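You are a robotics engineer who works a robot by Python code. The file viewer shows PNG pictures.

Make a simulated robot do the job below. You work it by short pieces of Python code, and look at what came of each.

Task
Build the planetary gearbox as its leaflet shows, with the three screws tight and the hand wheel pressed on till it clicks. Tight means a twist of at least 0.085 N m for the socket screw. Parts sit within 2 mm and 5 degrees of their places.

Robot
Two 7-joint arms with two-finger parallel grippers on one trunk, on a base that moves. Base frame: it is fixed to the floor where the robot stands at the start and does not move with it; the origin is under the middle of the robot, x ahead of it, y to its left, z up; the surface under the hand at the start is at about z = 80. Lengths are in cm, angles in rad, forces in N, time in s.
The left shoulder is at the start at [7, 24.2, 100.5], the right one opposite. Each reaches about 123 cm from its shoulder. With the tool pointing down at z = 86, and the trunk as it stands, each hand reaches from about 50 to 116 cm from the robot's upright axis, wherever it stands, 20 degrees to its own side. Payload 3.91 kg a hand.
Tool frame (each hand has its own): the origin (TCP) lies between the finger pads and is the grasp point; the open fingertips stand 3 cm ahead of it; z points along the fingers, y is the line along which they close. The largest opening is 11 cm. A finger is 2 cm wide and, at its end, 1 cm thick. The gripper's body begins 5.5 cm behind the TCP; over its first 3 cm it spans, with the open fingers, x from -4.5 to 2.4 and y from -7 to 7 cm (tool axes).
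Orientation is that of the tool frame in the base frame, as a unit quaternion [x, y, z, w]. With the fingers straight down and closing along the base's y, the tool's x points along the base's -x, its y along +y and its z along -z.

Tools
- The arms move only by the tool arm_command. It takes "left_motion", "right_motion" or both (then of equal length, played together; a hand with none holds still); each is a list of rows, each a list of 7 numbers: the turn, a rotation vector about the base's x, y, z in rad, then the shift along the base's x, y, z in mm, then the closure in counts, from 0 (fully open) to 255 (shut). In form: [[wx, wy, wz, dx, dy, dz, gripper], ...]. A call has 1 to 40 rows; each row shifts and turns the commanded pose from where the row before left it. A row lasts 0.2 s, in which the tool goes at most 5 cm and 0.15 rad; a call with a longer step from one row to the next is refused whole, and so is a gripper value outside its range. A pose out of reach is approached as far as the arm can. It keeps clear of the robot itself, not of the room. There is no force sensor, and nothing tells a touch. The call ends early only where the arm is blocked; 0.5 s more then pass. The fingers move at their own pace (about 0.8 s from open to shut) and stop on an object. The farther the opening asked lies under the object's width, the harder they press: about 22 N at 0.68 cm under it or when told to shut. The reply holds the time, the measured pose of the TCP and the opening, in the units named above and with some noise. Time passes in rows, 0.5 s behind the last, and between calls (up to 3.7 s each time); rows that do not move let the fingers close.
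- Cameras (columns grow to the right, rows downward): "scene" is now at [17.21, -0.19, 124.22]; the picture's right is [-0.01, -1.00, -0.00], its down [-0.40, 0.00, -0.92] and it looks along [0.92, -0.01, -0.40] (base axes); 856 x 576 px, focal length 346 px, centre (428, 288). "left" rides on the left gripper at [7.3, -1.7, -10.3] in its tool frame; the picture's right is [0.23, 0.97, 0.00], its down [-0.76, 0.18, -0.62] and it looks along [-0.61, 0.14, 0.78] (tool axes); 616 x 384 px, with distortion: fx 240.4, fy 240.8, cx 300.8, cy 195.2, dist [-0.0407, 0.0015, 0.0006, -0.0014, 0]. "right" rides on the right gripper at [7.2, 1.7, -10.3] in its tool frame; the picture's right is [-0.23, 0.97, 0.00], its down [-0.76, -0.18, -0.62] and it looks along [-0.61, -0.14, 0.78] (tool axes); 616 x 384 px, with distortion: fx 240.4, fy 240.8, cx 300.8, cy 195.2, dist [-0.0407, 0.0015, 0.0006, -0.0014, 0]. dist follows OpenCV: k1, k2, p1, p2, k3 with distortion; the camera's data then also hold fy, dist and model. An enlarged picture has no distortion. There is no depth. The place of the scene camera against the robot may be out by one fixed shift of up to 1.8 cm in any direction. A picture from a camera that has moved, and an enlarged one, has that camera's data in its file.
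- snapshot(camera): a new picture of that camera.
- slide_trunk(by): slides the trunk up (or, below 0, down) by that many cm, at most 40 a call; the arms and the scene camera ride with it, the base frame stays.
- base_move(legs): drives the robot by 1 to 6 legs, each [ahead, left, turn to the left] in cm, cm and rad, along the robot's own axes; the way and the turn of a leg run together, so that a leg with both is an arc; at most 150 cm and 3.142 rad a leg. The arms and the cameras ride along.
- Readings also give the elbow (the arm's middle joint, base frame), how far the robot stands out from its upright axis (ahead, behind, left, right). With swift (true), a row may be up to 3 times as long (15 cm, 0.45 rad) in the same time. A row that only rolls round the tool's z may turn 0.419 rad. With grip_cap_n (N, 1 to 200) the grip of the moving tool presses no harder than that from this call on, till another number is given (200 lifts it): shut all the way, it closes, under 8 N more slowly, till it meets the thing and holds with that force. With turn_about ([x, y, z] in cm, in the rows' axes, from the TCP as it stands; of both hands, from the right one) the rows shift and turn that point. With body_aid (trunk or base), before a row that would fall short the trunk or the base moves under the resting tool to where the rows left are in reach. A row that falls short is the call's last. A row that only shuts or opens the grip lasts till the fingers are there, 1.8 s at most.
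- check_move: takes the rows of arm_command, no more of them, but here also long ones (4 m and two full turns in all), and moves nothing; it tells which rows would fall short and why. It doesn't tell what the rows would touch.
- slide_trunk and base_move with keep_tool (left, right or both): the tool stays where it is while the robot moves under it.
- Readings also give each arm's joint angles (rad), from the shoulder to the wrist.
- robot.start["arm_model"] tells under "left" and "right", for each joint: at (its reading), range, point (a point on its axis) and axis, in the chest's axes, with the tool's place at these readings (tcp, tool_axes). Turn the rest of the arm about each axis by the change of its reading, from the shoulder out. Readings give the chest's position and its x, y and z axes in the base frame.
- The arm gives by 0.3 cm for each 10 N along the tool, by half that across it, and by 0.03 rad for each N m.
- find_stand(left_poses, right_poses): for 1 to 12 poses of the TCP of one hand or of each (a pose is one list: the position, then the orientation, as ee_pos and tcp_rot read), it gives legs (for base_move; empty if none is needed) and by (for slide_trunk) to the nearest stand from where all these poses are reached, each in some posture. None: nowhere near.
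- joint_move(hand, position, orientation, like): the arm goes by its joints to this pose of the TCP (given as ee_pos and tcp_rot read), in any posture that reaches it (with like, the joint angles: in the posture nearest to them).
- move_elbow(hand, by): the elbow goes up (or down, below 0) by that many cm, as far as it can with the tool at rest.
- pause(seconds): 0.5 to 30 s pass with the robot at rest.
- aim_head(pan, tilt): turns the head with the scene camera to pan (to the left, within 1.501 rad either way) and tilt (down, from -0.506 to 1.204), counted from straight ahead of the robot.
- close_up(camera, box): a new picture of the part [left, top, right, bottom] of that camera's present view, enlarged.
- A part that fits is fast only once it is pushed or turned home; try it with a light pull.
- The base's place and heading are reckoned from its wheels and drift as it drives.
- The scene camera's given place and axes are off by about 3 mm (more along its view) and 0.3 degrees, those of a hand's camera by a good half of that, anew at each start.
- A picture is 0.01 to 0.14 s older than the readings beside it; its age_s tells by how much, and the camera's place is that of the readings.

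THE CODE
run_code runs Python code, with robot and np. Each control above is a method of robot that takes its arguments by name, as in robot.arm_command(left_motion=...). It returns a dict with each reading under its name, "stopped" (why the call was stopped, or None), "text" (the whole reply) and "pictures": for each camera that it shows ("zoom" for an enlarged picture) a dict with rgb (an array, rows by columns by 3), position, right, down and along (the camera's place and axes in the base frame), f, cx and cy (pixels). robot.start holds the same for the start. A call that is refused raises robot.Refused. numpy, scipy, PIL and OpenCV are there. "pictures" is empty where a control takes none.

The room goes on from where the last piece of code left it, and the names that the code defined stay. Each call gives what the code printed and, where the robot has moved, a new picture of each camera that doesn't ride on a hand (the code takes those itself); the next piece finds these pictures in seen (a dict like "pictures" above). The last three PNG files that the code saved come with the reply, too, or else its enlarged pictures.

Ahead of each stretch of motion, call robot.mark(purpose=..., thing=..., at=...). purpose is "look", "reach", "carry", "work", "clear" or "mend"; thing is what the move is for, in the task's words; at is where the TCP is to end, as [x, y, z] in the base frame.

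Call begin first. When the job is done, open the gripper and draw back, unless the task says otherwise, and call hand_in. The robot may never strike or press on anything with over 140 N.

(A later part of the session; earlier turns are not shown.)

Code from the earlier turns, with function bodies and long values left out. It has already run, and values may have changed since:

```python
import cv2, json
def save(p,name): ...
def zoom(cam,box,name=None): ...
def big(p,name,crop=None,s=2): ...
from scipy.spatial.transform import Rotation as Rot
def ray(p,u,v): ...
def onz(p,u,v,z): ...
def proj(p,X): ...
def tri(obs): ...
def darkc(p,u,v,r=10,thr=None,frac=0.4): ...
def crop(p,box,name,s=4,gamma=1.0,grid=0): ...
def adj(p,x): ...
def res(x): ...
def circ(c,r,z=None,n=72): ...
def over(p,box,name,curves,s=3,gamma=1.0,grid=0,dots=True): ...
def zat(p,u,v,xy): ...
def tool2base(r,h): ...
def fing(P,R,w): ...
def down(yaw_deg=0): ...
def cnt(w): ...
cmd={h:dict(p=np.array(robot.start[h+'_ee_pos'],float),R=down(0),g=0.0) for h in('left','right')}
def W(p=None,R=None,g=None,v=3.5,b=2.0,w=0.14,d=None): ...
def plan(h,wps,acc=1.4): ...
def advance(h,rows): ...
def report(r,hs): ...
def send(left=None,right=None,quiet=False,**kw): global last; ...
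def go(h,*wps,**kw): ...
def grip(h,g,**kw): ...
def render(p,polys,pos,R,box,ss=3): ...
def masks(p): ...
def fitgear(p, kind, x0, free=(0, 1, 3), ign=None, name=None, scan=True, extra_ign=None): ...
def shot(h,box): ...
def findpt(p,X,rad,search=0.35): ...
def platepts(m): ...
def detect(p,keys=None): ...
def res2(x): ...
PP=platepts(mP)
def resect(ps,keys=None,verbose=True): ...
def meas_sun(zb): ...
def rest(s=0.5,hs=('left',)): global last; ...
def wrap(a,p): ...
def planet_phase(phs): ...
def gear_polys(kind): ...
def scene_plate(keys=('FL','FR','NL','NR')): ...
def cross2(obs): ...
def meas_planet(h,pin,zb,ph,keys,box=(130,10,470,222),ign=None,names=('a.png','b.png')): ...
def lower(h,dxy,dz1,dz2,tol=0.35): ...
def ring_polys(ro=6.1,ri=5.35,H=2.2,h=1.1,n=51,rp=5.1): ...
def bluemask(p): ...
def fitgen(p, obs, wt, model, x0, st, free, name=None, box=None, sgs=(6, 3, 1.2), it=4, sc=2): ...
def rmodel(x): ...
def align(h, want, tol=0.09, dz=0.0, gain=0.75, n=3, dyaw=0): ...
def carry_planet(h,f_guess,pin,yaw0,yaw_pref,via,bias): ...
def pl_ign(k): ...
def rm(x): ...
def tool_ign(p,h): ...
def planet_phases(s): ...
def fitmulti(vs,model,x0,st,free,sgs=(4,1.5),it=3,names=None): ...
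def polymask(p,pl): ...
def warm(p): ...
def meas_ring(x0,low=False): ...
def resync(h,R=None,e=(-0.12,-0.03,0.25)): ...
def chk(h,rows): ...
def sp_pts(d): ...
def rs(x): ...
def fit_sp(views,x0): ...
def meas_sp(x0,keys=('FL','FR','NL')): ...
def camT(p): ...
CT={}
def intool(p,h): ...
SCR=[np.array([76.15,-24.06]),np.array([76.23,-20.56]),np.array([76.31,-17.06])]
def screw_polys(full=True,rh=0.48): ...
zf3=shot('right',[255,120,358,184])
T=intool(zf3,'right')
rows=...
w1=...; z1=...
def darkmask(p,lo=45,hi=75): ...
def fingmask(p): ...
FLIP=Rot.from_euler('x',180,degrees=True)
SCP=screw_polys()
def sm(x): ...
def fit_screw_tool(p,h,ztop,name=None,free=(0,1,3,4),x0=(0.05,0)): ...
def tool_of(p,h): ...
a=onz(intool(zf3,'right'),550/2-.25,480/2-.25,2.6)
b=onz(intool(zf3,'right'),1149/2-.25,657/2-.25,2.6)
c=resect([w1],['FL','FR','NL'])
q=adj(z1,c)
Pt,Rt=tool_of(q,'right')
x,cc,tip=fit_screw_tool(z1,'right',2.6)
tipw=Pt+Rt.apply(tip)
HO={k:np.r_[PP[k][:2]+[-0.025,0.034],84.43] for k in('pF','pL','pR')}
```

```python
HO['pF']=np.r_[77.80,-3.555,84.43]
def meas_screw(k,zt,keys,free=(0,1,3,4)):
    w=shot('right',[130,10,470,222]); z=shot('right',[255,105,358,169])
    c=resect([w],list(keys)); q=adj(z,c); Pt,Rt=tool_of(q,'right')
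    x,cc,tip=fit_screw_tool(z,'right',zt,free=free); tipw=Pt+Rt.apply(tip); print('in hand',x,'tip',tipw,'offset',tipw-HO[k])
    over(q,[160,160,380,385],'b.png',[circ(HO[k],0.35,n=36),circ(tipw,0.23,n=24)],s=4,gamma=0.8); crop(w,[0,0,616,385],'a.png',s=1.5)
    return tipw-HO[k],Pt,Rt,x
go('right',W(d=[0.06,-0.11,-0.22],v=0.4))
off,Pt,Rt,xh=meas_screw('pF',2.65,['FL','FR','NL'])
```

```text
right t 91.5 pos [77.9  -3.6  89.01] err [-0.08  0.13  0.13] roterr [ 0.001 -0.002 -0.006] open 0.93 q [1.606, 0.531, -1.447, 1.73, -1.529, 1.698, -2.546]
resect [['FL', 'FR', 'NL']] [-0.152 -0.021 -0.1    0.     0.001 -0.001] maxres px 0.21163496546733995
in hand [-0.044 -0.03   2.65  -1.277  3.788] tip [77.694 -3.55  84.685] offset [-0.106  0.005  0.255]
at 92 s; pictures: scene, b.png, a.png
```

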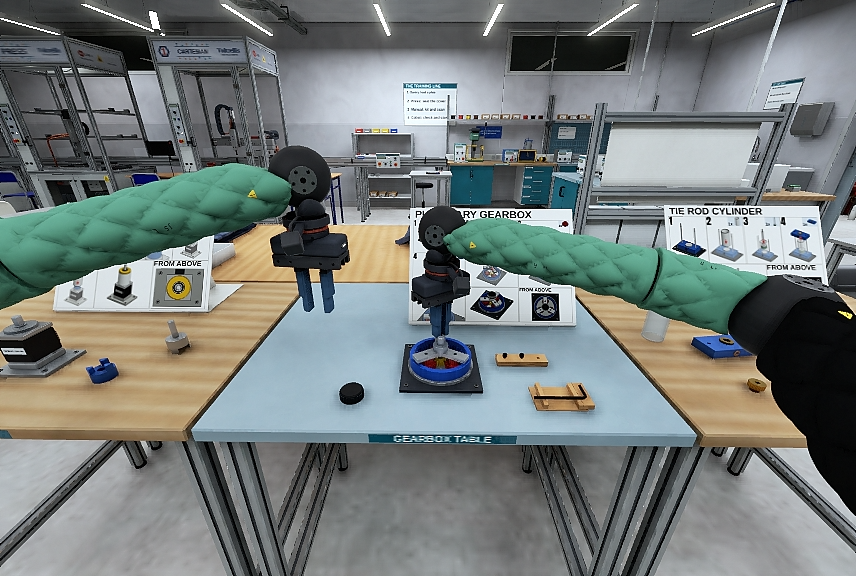

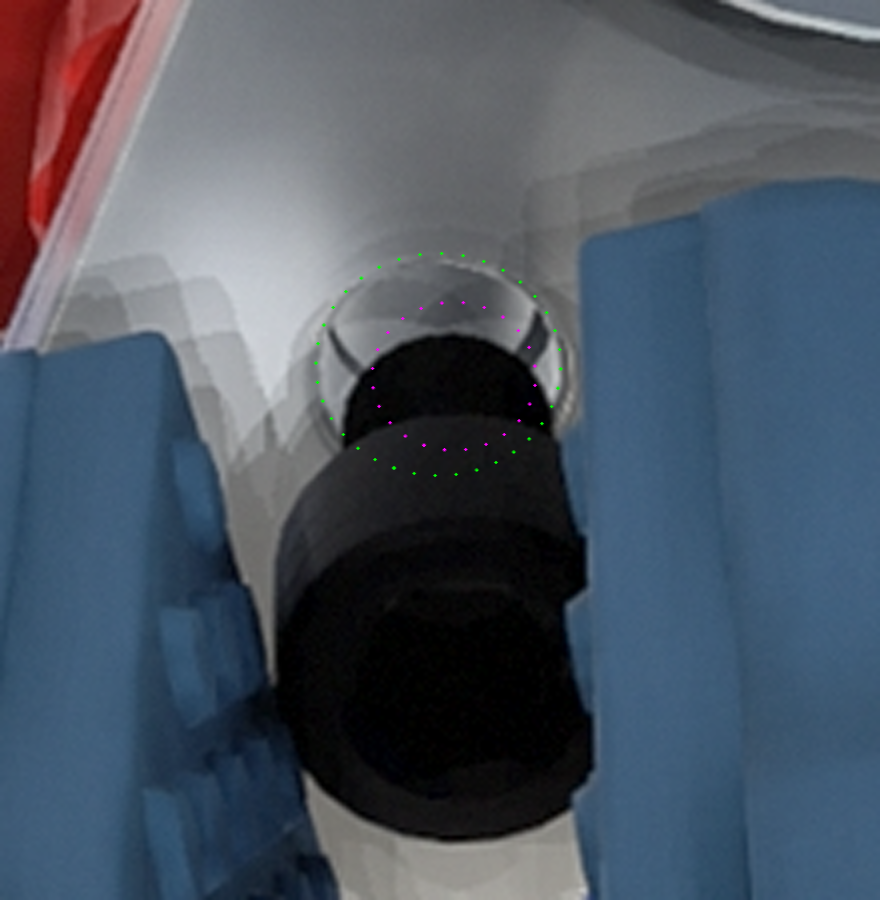

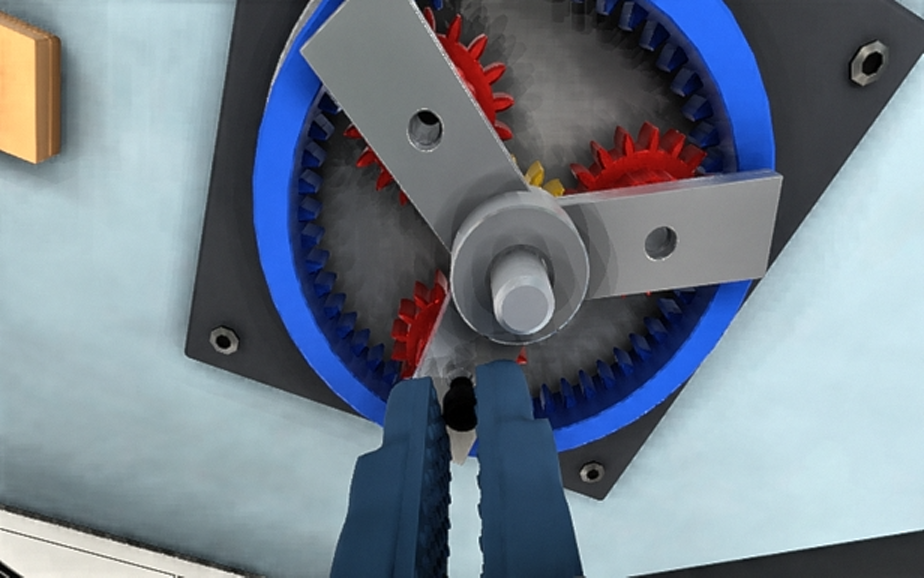

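```python
def darkmask(p,lo=None,hi=None):
    im=np.asarray(p['rgb']).astype(np.float32).max(2); ref=np.median(im); return np.clip((0.56*ref-im)/(0.16*ref),0,1)
print(fit_screw_tool(z1,'right',2.65))
go('right',W(d=[0,-0.02,-0.82],v=0.3))
off,Pt,Rt,xh=meas_screw('pF',2.65,['FL','FR','NL'])
sA=scene_plate(('NL','NR','FL','FR')); crop(sA,[300,60,560,300],'c.png',s=4,grid=20)
```

```text
(array([-0.012, -0.002,  2.65 ,  1.278, -2.157]), 27.595130920410156, array([-0.072, -0.038,  4.248]))
right t 92.4 pos [77.87 -3.6  88.42] err [-0.11  0.15  0.36] roterr [ 0.001 -0.002 -0.006] open 0.93 q [1.599, 0.532, -1.45, 1.731, -1.536, 1.693, -2.546]
resect [['FL', 'FR', 'NL']] [-0.115 -0.071 -0.087 -0.     0.     0.001] maxres px 0.17369694799896251
in hand [-0.042 -0.037  2.65  -6.067 -1.938] tip [77.757 -3.404 83.955] offset [-0.043  0.151 -0.475]
resect [['NL', 'NR', 'FL', 'FR']] [ 0.026  0.027  0.028  0.     0.    -0.001] maxres px 0.09578397542000516
at 92 s; pictures: scene, b.png, a.png, c.png
```

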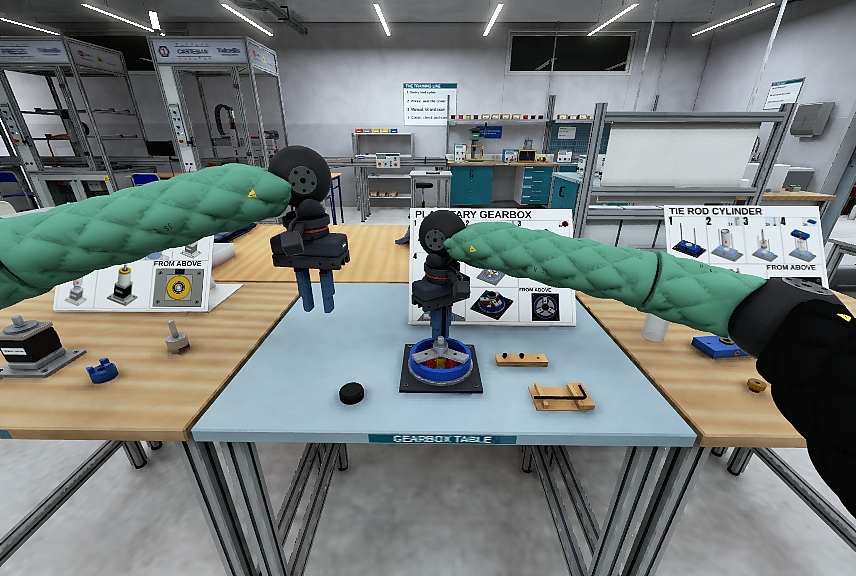

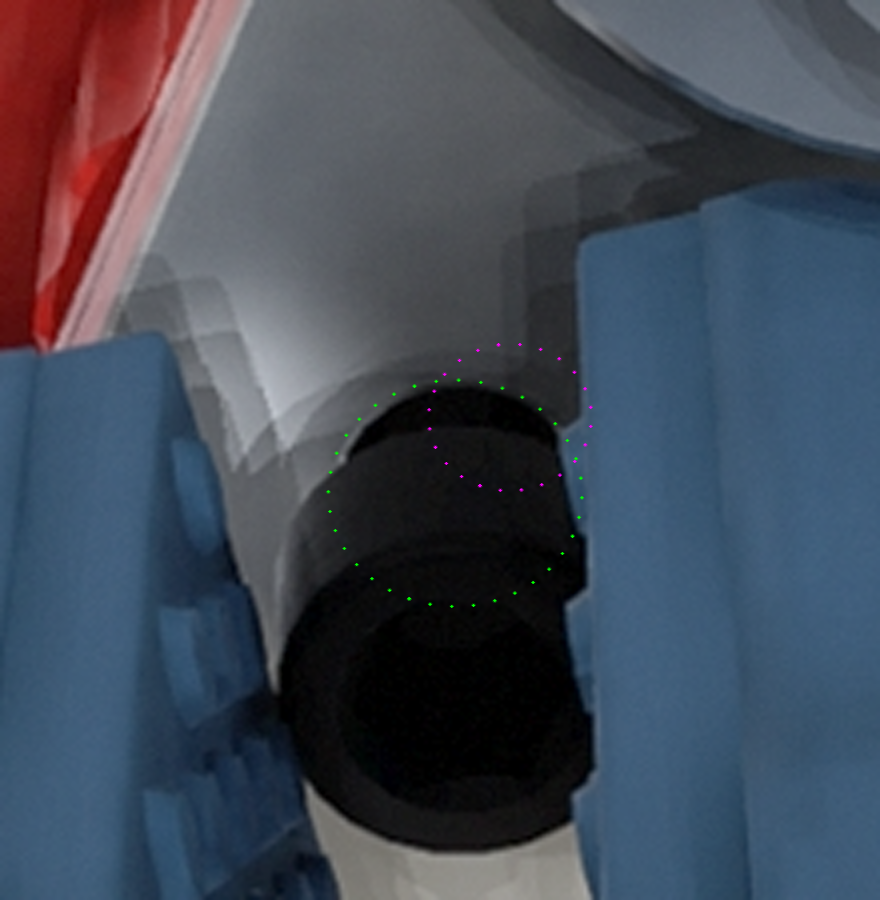

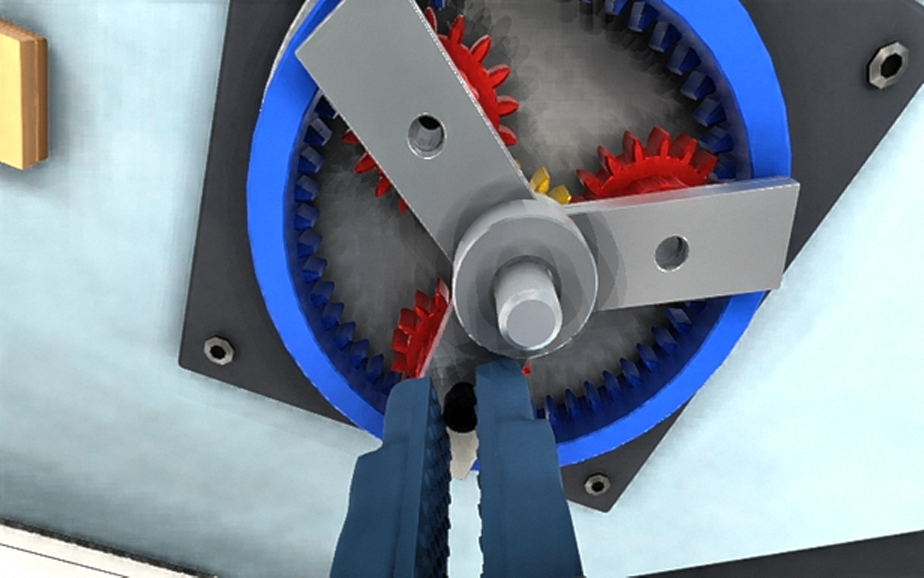

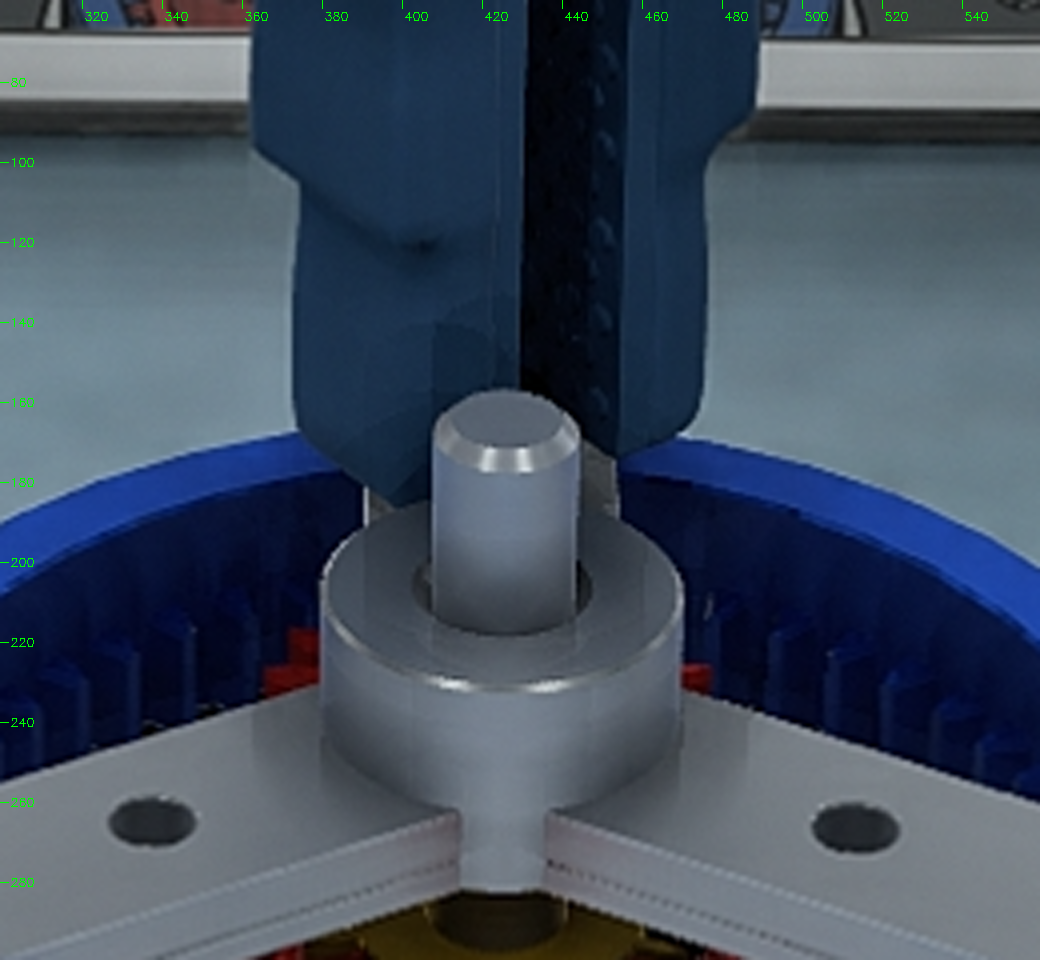

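```python
robot.mark(purpose='work',thing='screw',at=[77.8,-3.57,88.2])
def roll(h,deg,dz=0.0,step=0.2,about=None):
    n=max(1,int(np.ceil(abs(np.radians(deg))/step))); wts=np.ones(n)
    if n>=4: n+=1; wts=np.ones(n); wts[0]=wts[-1]=0.5
    wts/=wts.sum(); ax=cmd[h]['R'].apply([0,0,-1]); rows=[]
    e=np.zeros(3) if about is None else cmd[h]['R'].apply(about)
    for w in wts:
        rv=ax*np.radians(deg)*w; e2=Rot.from_rotvec(rv).apply(e); d=e-e2+np.array([0,0,dz*w]); e=e2
        rows.append([*rv,*(d*10),cmd[h]['g']])
    return rows
rows=roll('right',-70,dz=-0.02,step=0.14)
if chk('right',rows):
    send(right=rows)
    off,Pt,Rt,xh=meas_screw('pF',2.65,['FL','FR','NL','NR'],free=(0,1)); print(Pt)
    sA=scene_plate(('NL','NR','FL','FR')); crop(sA,[300,60,560,300],'c.png',s=4,grid=20)
```

```text
right t 94.7 pos [77.78 -3.59 88.16] err [-0.2   0.16  0.12] roterr [ 0.001 -0.003  0.002] open 0.9 q [1.604, 0.534, -1.461, 1.735, -1.534, 1.682, -1.33]
resect [['FL', 'NR']] [-0.171  0.138 -0.142  0.001  0.001 -0.001] maxres px 0.11083957455460336
in hand [-0.066 -0.127  2.65   0.     0.   ] tip [77.728 -3.668 83.9  ] offset [-0.072 -0.113 -0.53 ]
[77.738 -3.54  88.15 ]
resect [['NL', 'NR', 'FL', 'FR']] [ 0.023  0.006  0.026  0.     0.    -0.   ] maxres px 0.07976267721375052
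at 95 s; pictures: scene, b.png, a.png, c.png
```

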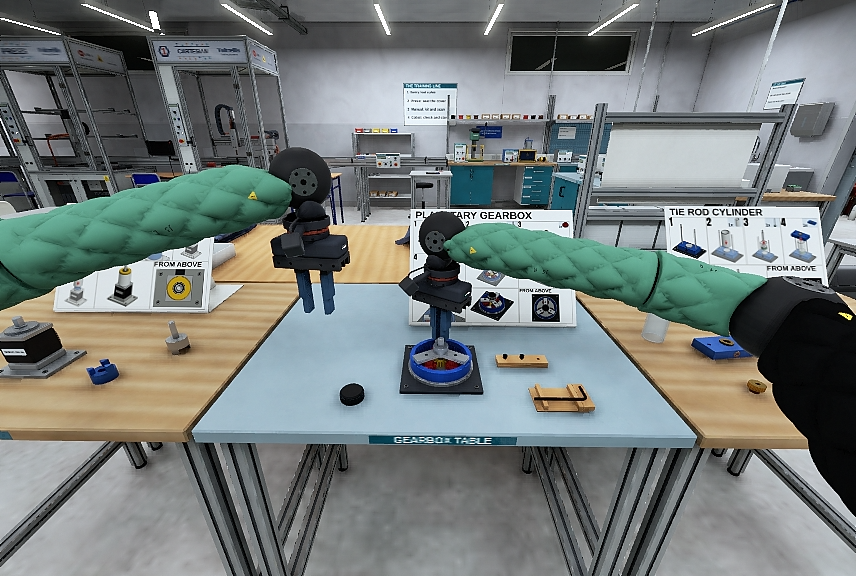

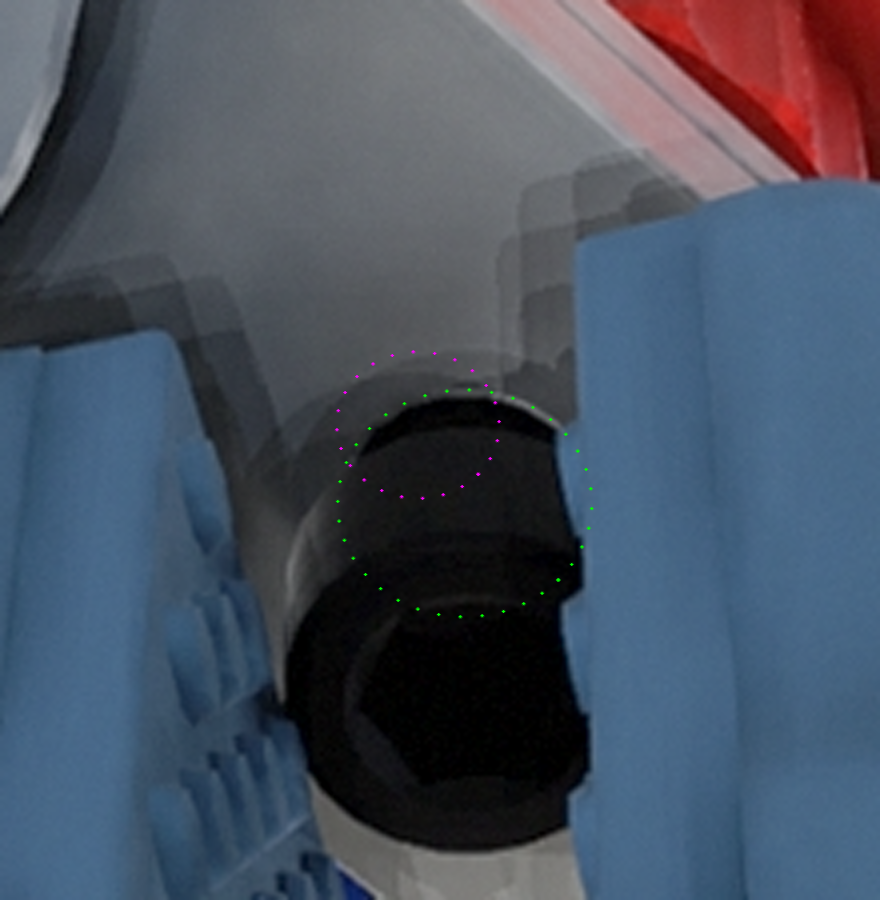

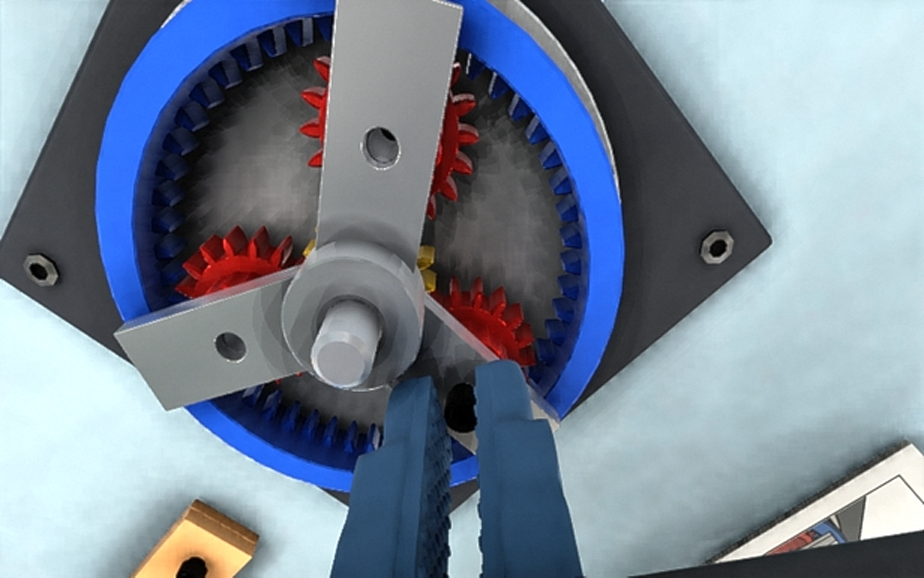

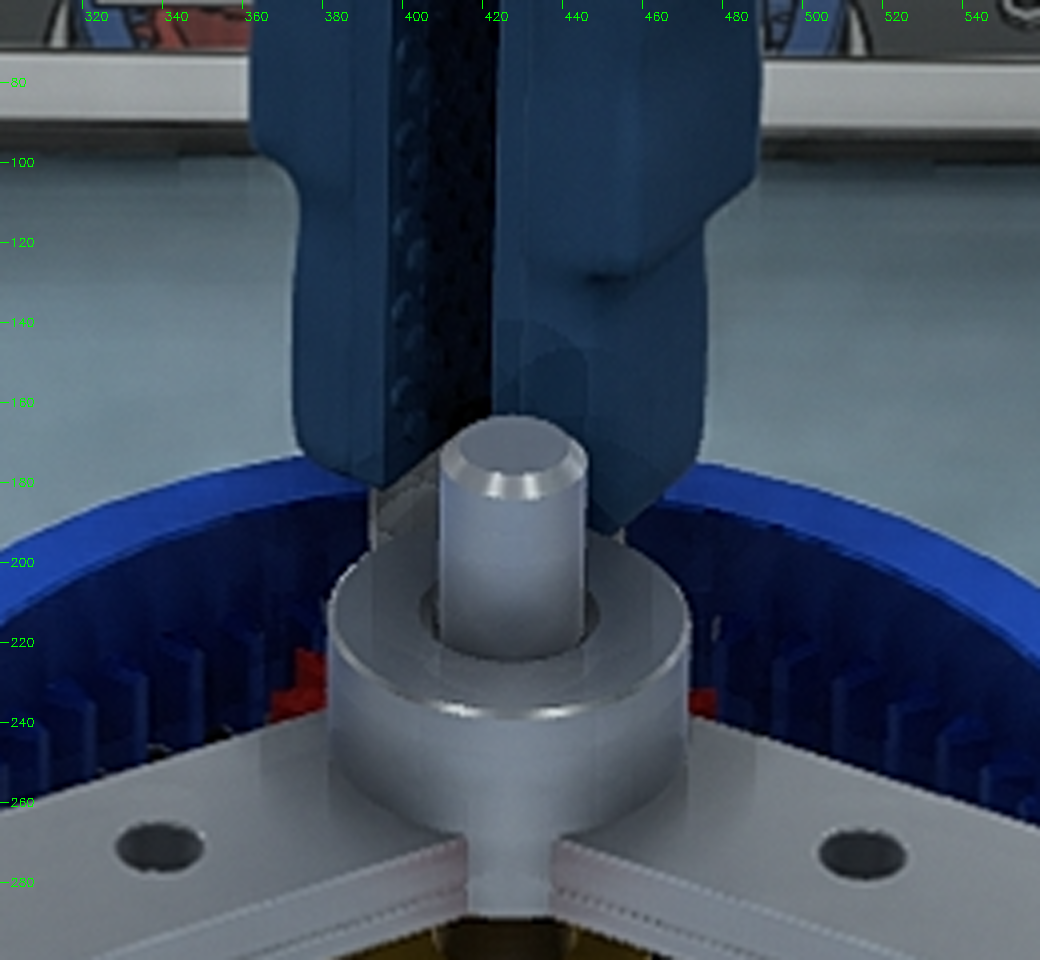

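```python
go('right',W(d=[0,0,0.3],v=0.3))
off,Pt,Rt,xh=meas_screw('pF',2.65,['FL','FR','NL','NR'],free=(0,1)); print(Pt)
```

```text
right t 95.4 pos [77.86 -3.43 88.41] err [-0.12  0.32  0.07] roterr [ 0.001 -0.003  0.002] open 0.93 q [1.604, 0.536, -1.459, 1.735, -1.531, 1.684, -1.328]
resect [['FL', 'NR']] [-0.141  0.06  -0.118  0.001  0.    -0.003] maxres px 0.15678496251442198
in hand [-0.024 -0.103  2.65   0.     0.   ] tip [77.716 -3.612 83.973] offset [-0.084 -0.057 -0.457]
[77.755 -3.529 88.224]
at 95 s; pictures: scene, b.png, a.png
```

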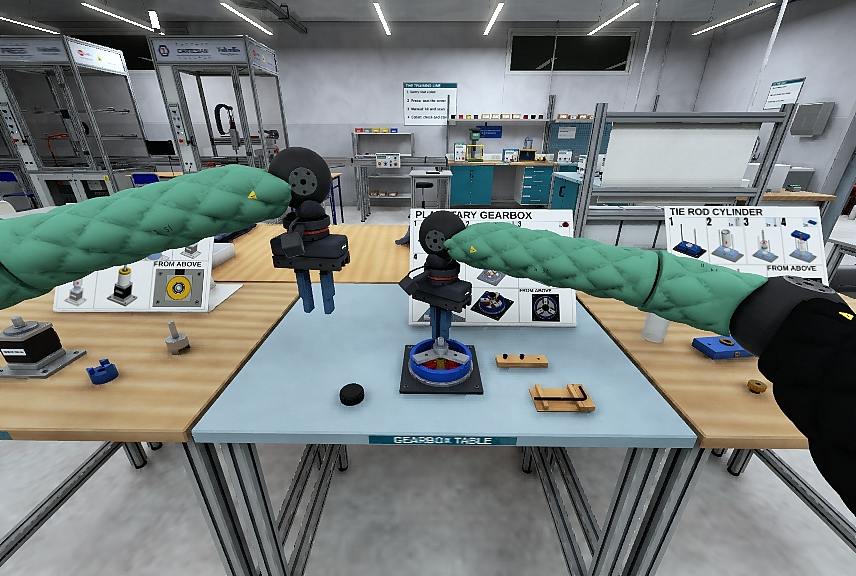

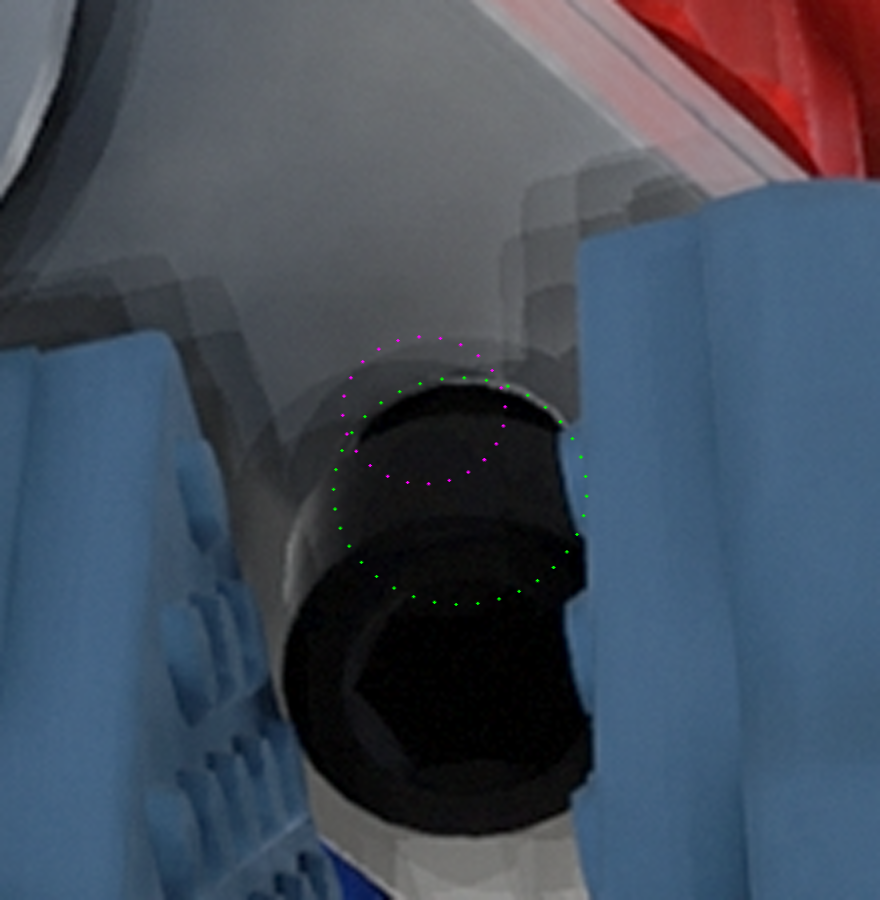

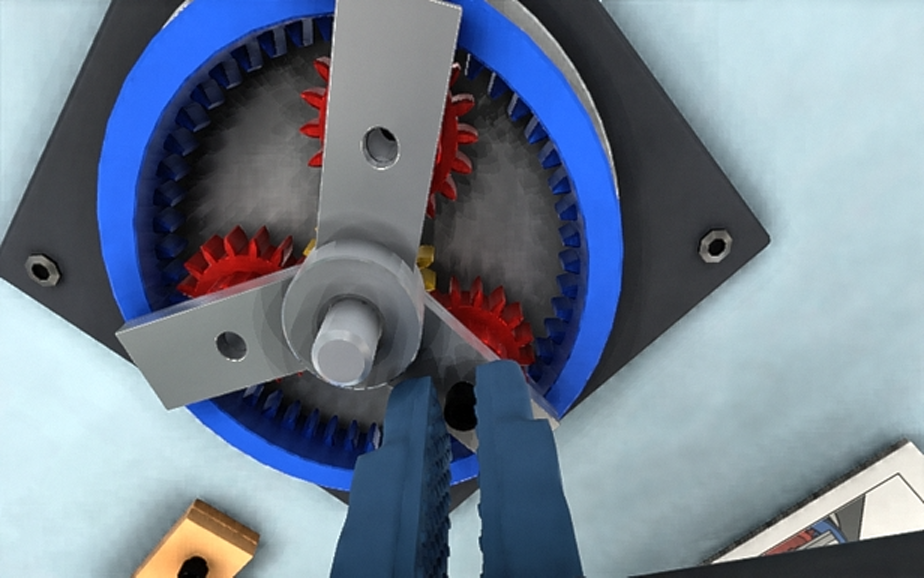

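```python
def leave_and_pick(i,yaw,dxy=(0.12,-0.14),z=84.62):
    robot.mark(purpose='clear',thing='screw',at=list(cmd['right']['p']+[0,0,3]))
    go('right',W(d=[0,0,-0.1],g=cnt(1.6)),quiet=True) if False else grip('right',cnt(1.6),quiet=True)
    t=SCR[i]+dxy
    rows=plan('right',[W(d=[0,0,3.6],b=1.2,v=2),W([t[0],t[1],89.5],R=down(yaw),g=cnt(1.9),b=2),W([t[0],t[1],z],v=1.3)])
    robot.mark(purpose='reach',thing='screw',at=[*SCR[i],84.7])
    if chk('right',rows): send(right=rows)
    return look_pick()
def look_pick():
    z=shot('right',[255,120,358,184]); Pt,Rt=tool_of(z,'right'); zt=Pt[2]-0.095-82.05; T=intool(z,'right')
    hm=lambda x:(screw_polys(False),x[:3],FLIP)
    im=np.asarray(z['rgb']).astype(np.float32).max(2); ob=np.clip((125-im)/40,0,1)
    x,c=fitgen(T,ob,1-fingmask(z),hm,[0,0,zt],[.005,.005,.02],[0,1],name='a.png',box=[170,100,390,340],sgs=(10,5,2),sc=3)
    print('head in tool',x,'base shift',Rt.apply([x[0],x[1],0])); return x,Rt
xh,Rt=leave_and_pick(1,-26)
sA=scene_plate(('NL','NR','FL','FR')); crop(sA,[300,120,560,300],'c.png',s=4,grid=20)
```

```text
right t 99.3 pos [ 76.17 -20.53  84.89] err [-0.18  0.17  0.27] roterr [-0.003  0.005  0.004] open 1.88 q [1.546, 0.819, -1.457, 1.854, -1.566, 1.669, -1.658]
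head in tool [0.001 0.128 2.573] base shift [ 0.055  0.116 -0.001]
resect [['NL', 'NR', 'FL', 'FR']] [ 0.018 -0.003  0.021  0.001  0.    -0.001] maxres px 0.07804460095849208
at 99 s; pictures: scene, a.png, c.png
```

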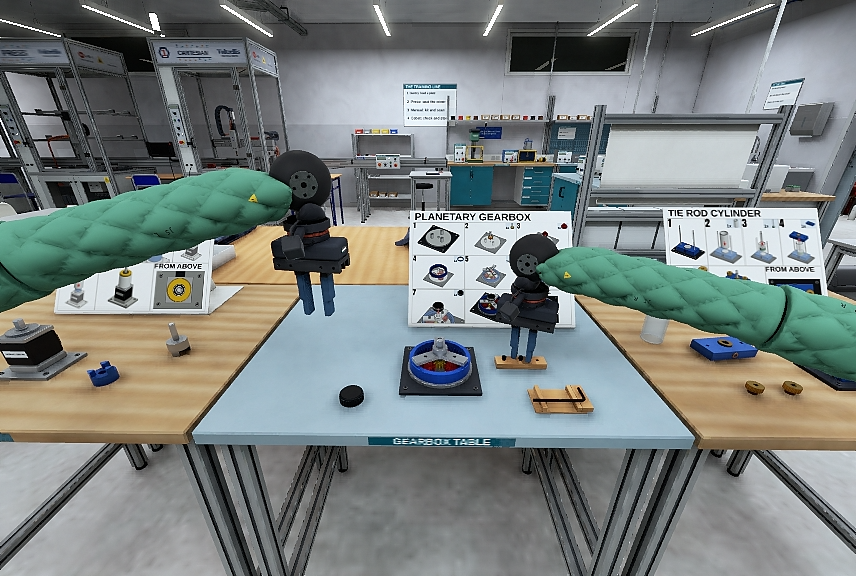

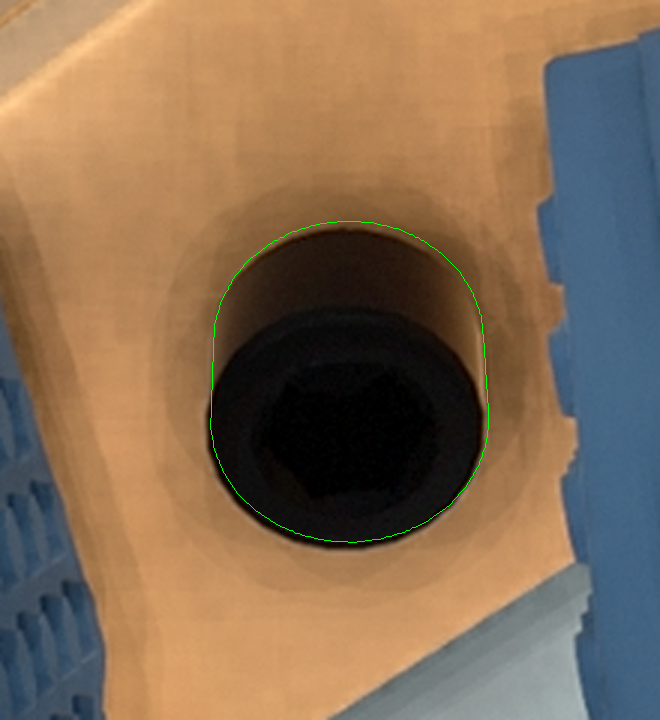

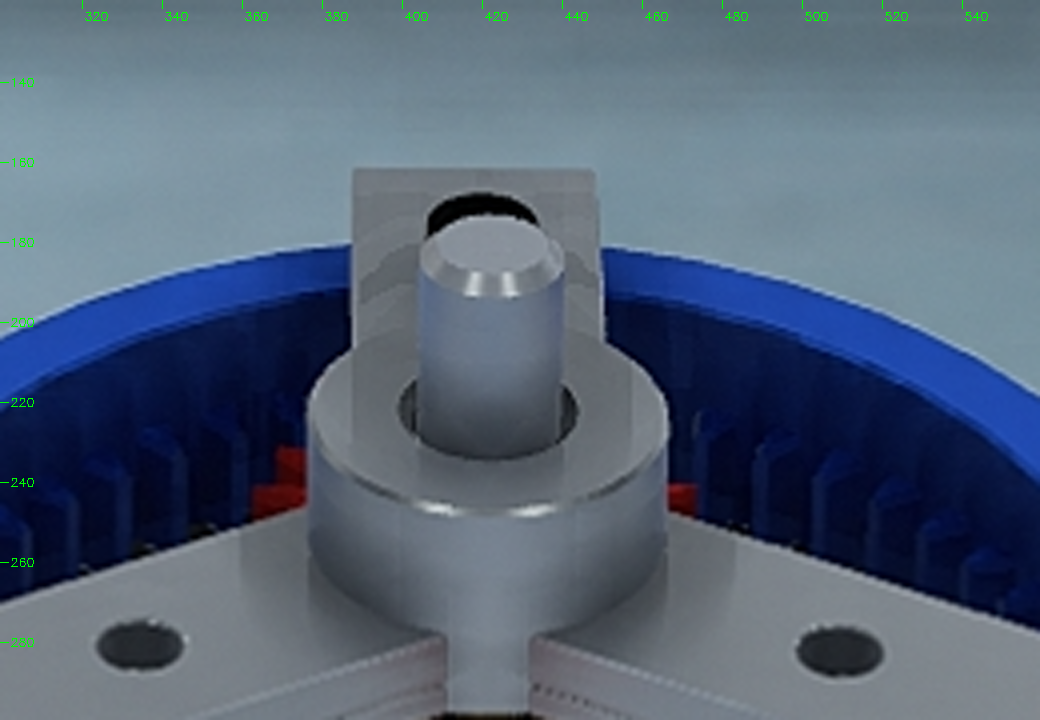

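```python
print('screw F top',zat(sA,300+483/4-.375,120+193/4-.375,[77.806+0.46,-3.56]))
def take_and_hover(k,yaw,shift,dxy,via):
    if np.linalg.norm(shift)>0.06: go('right',W(d=[shift[0],shift[1],0],v=0.5),quiet=True)
    grip('right',255)
    z=shot('right',[255,120,358,184]); Pt,Rt=tool_of(z,'right'); zt=Pt[2]-0.095-82.05; print('zt',zt)
    t=HO[k][:2]+dxy; zc=cmd['right']['p'][2]+4.32
    robot.mark(purpose='carry',thing='screw',at=[*HO[k][:2],88.2])
    rows=plan('right',[W(d=[0,0,1.6],v=1.0,b=0.3)]+[W(v_,b=2.5) for v_ in via]+[W([t[0],t[1],91.0],R=down(yaw),b=1.2),W([t[0],t[1],zc],v=0.8)])
    if chk('right',rows): send(right=rows)
    return zt
zt=take_and_hover('pL',-25,[0.045,0.09],[0.2,-0.15],[[75.5,-19.5,93.0],[72.0,-3.0,93.2]])
off,Pt,Rt,xh=meas_screw('pL',zt,['FL','FR','NL','NR'])
print(fit_screw_tool(shot('right',[255,105,358,169]),'right',zt,name='c.png'))
```

```text
screw F top [78.264 -3.594 85.411]
right t 100.7 pos [ 76.18 -20.51  84.84] err [-0.215  0.1    0.22 ] roterr [-0.003 -0.003  0.002] open 0.9 q [1.546, 0.82, -1.457, 1.857, -1.571, 1.665, -1.655]
zt 2.7074180333771665
right t 104.5 pos [72.77 -0.67 88.8 ] err [-0.323  0.05  -0.14 ] roterr [ 0.004  0.001 -0.001] open 0.9 q [1.611, 0.518, -1.452, 1.831, -1.506, 1.689, -1.386]
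resect [['FL', 'NL', 'NR']] [-0.184  0.146 -0.03   0.001  0.    -0.002] maxres px 0.20135585383827248
in hand [-0.141 -0.006  2.707  0.143 -0.759] tip [72.771 -0.687 84.598] offset [-0.123 -0.116  0.168]
(array([-0.14 , -0.007,  2.707,  0.085, -0.786]), 26.895832061767578, array([-0.162, -0.009,  4.307]))
at 105 s; pictures: scene, b.png, a.png, c.png
```

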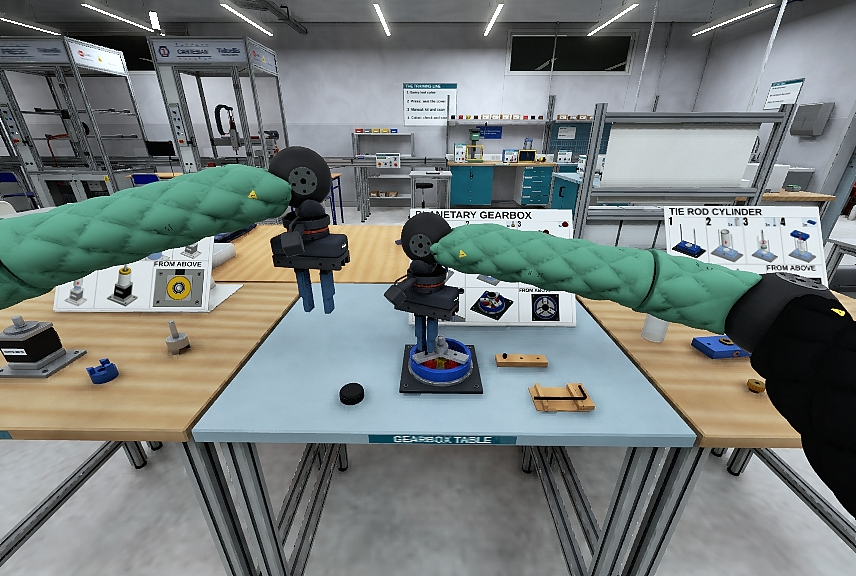

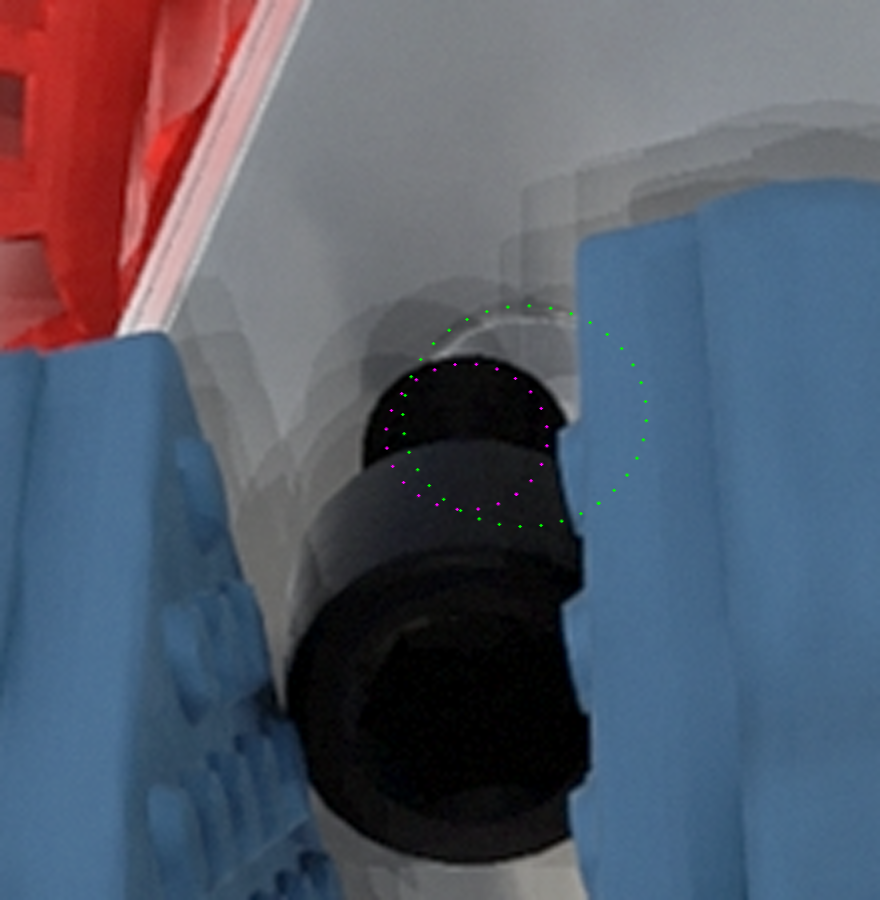

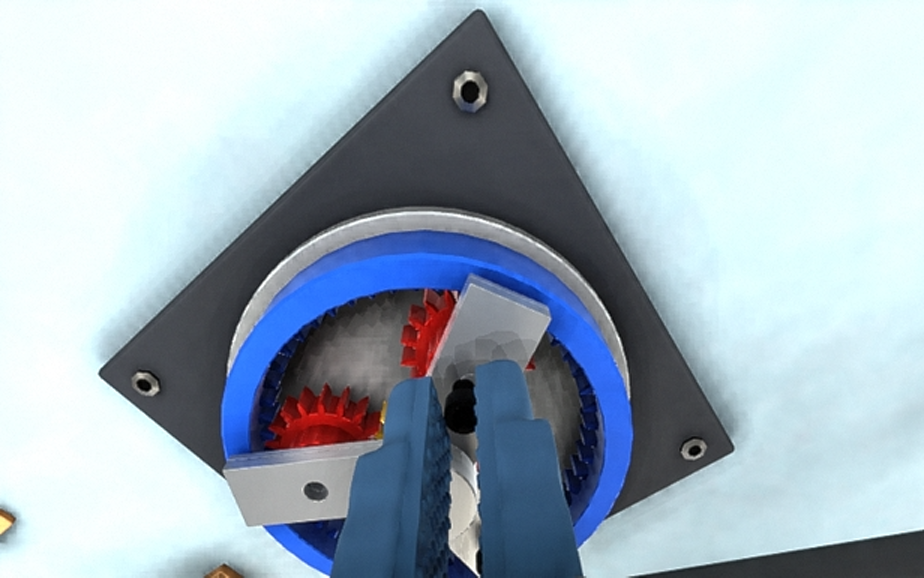

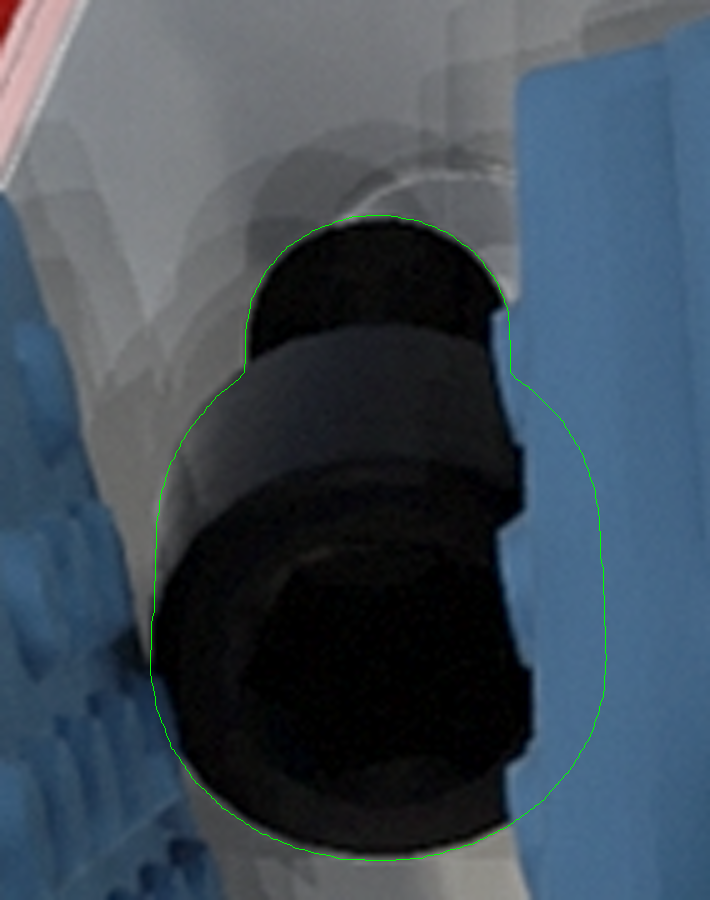

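```python
HO['pL']=np.r_[PP['pL'][:2],84.43]; HO['pR']=np.r_[PP['pR'][:2],84.43]; zt=2.64
go('right',W(d=[0.14,0.06,0.0],v=0.4))
off,Pt,Rt,xh=meas_screw('pL',zt,['FL','FR','NL','NR'])
sA=scene_plate(('NL','NR','FR')); tw=off+HO['pL']
over(sA,[270,180,400,300],'c.png',[circ(HO['pL'],0.35,n=36),circ(tw+[0,0,0.07],0.3,n=24)],s=8)
```

```text
right t 105.0 pos [73.1  -0.49 89.01] err [-0.133  0.17   0.07 ] roterr [ 0.005  0.003 -0.001] open 0.9 q [1.611, 0.515, -1.452, 1.824, -1.506, 1.689, -1.389]
resect [['FL', 'NL', 'NR']] [-0.268  0.128 -0.109  0.001  0.001 -0.001] maxres px 0.13857682270344185
in hand [-0.094  0.006  2.64   0.007 -1.668] tip [72.954 -0.568 84.714] offset [0.035 0.037 0.284]
resect [['NL', 'NR', 'FR']] [ 0.019  0.011  0.025  0.001  0.    -0.001] maxres px 0.09260595878495792
at 105 s; pictures: scene, b.png, a.png, c.png
```

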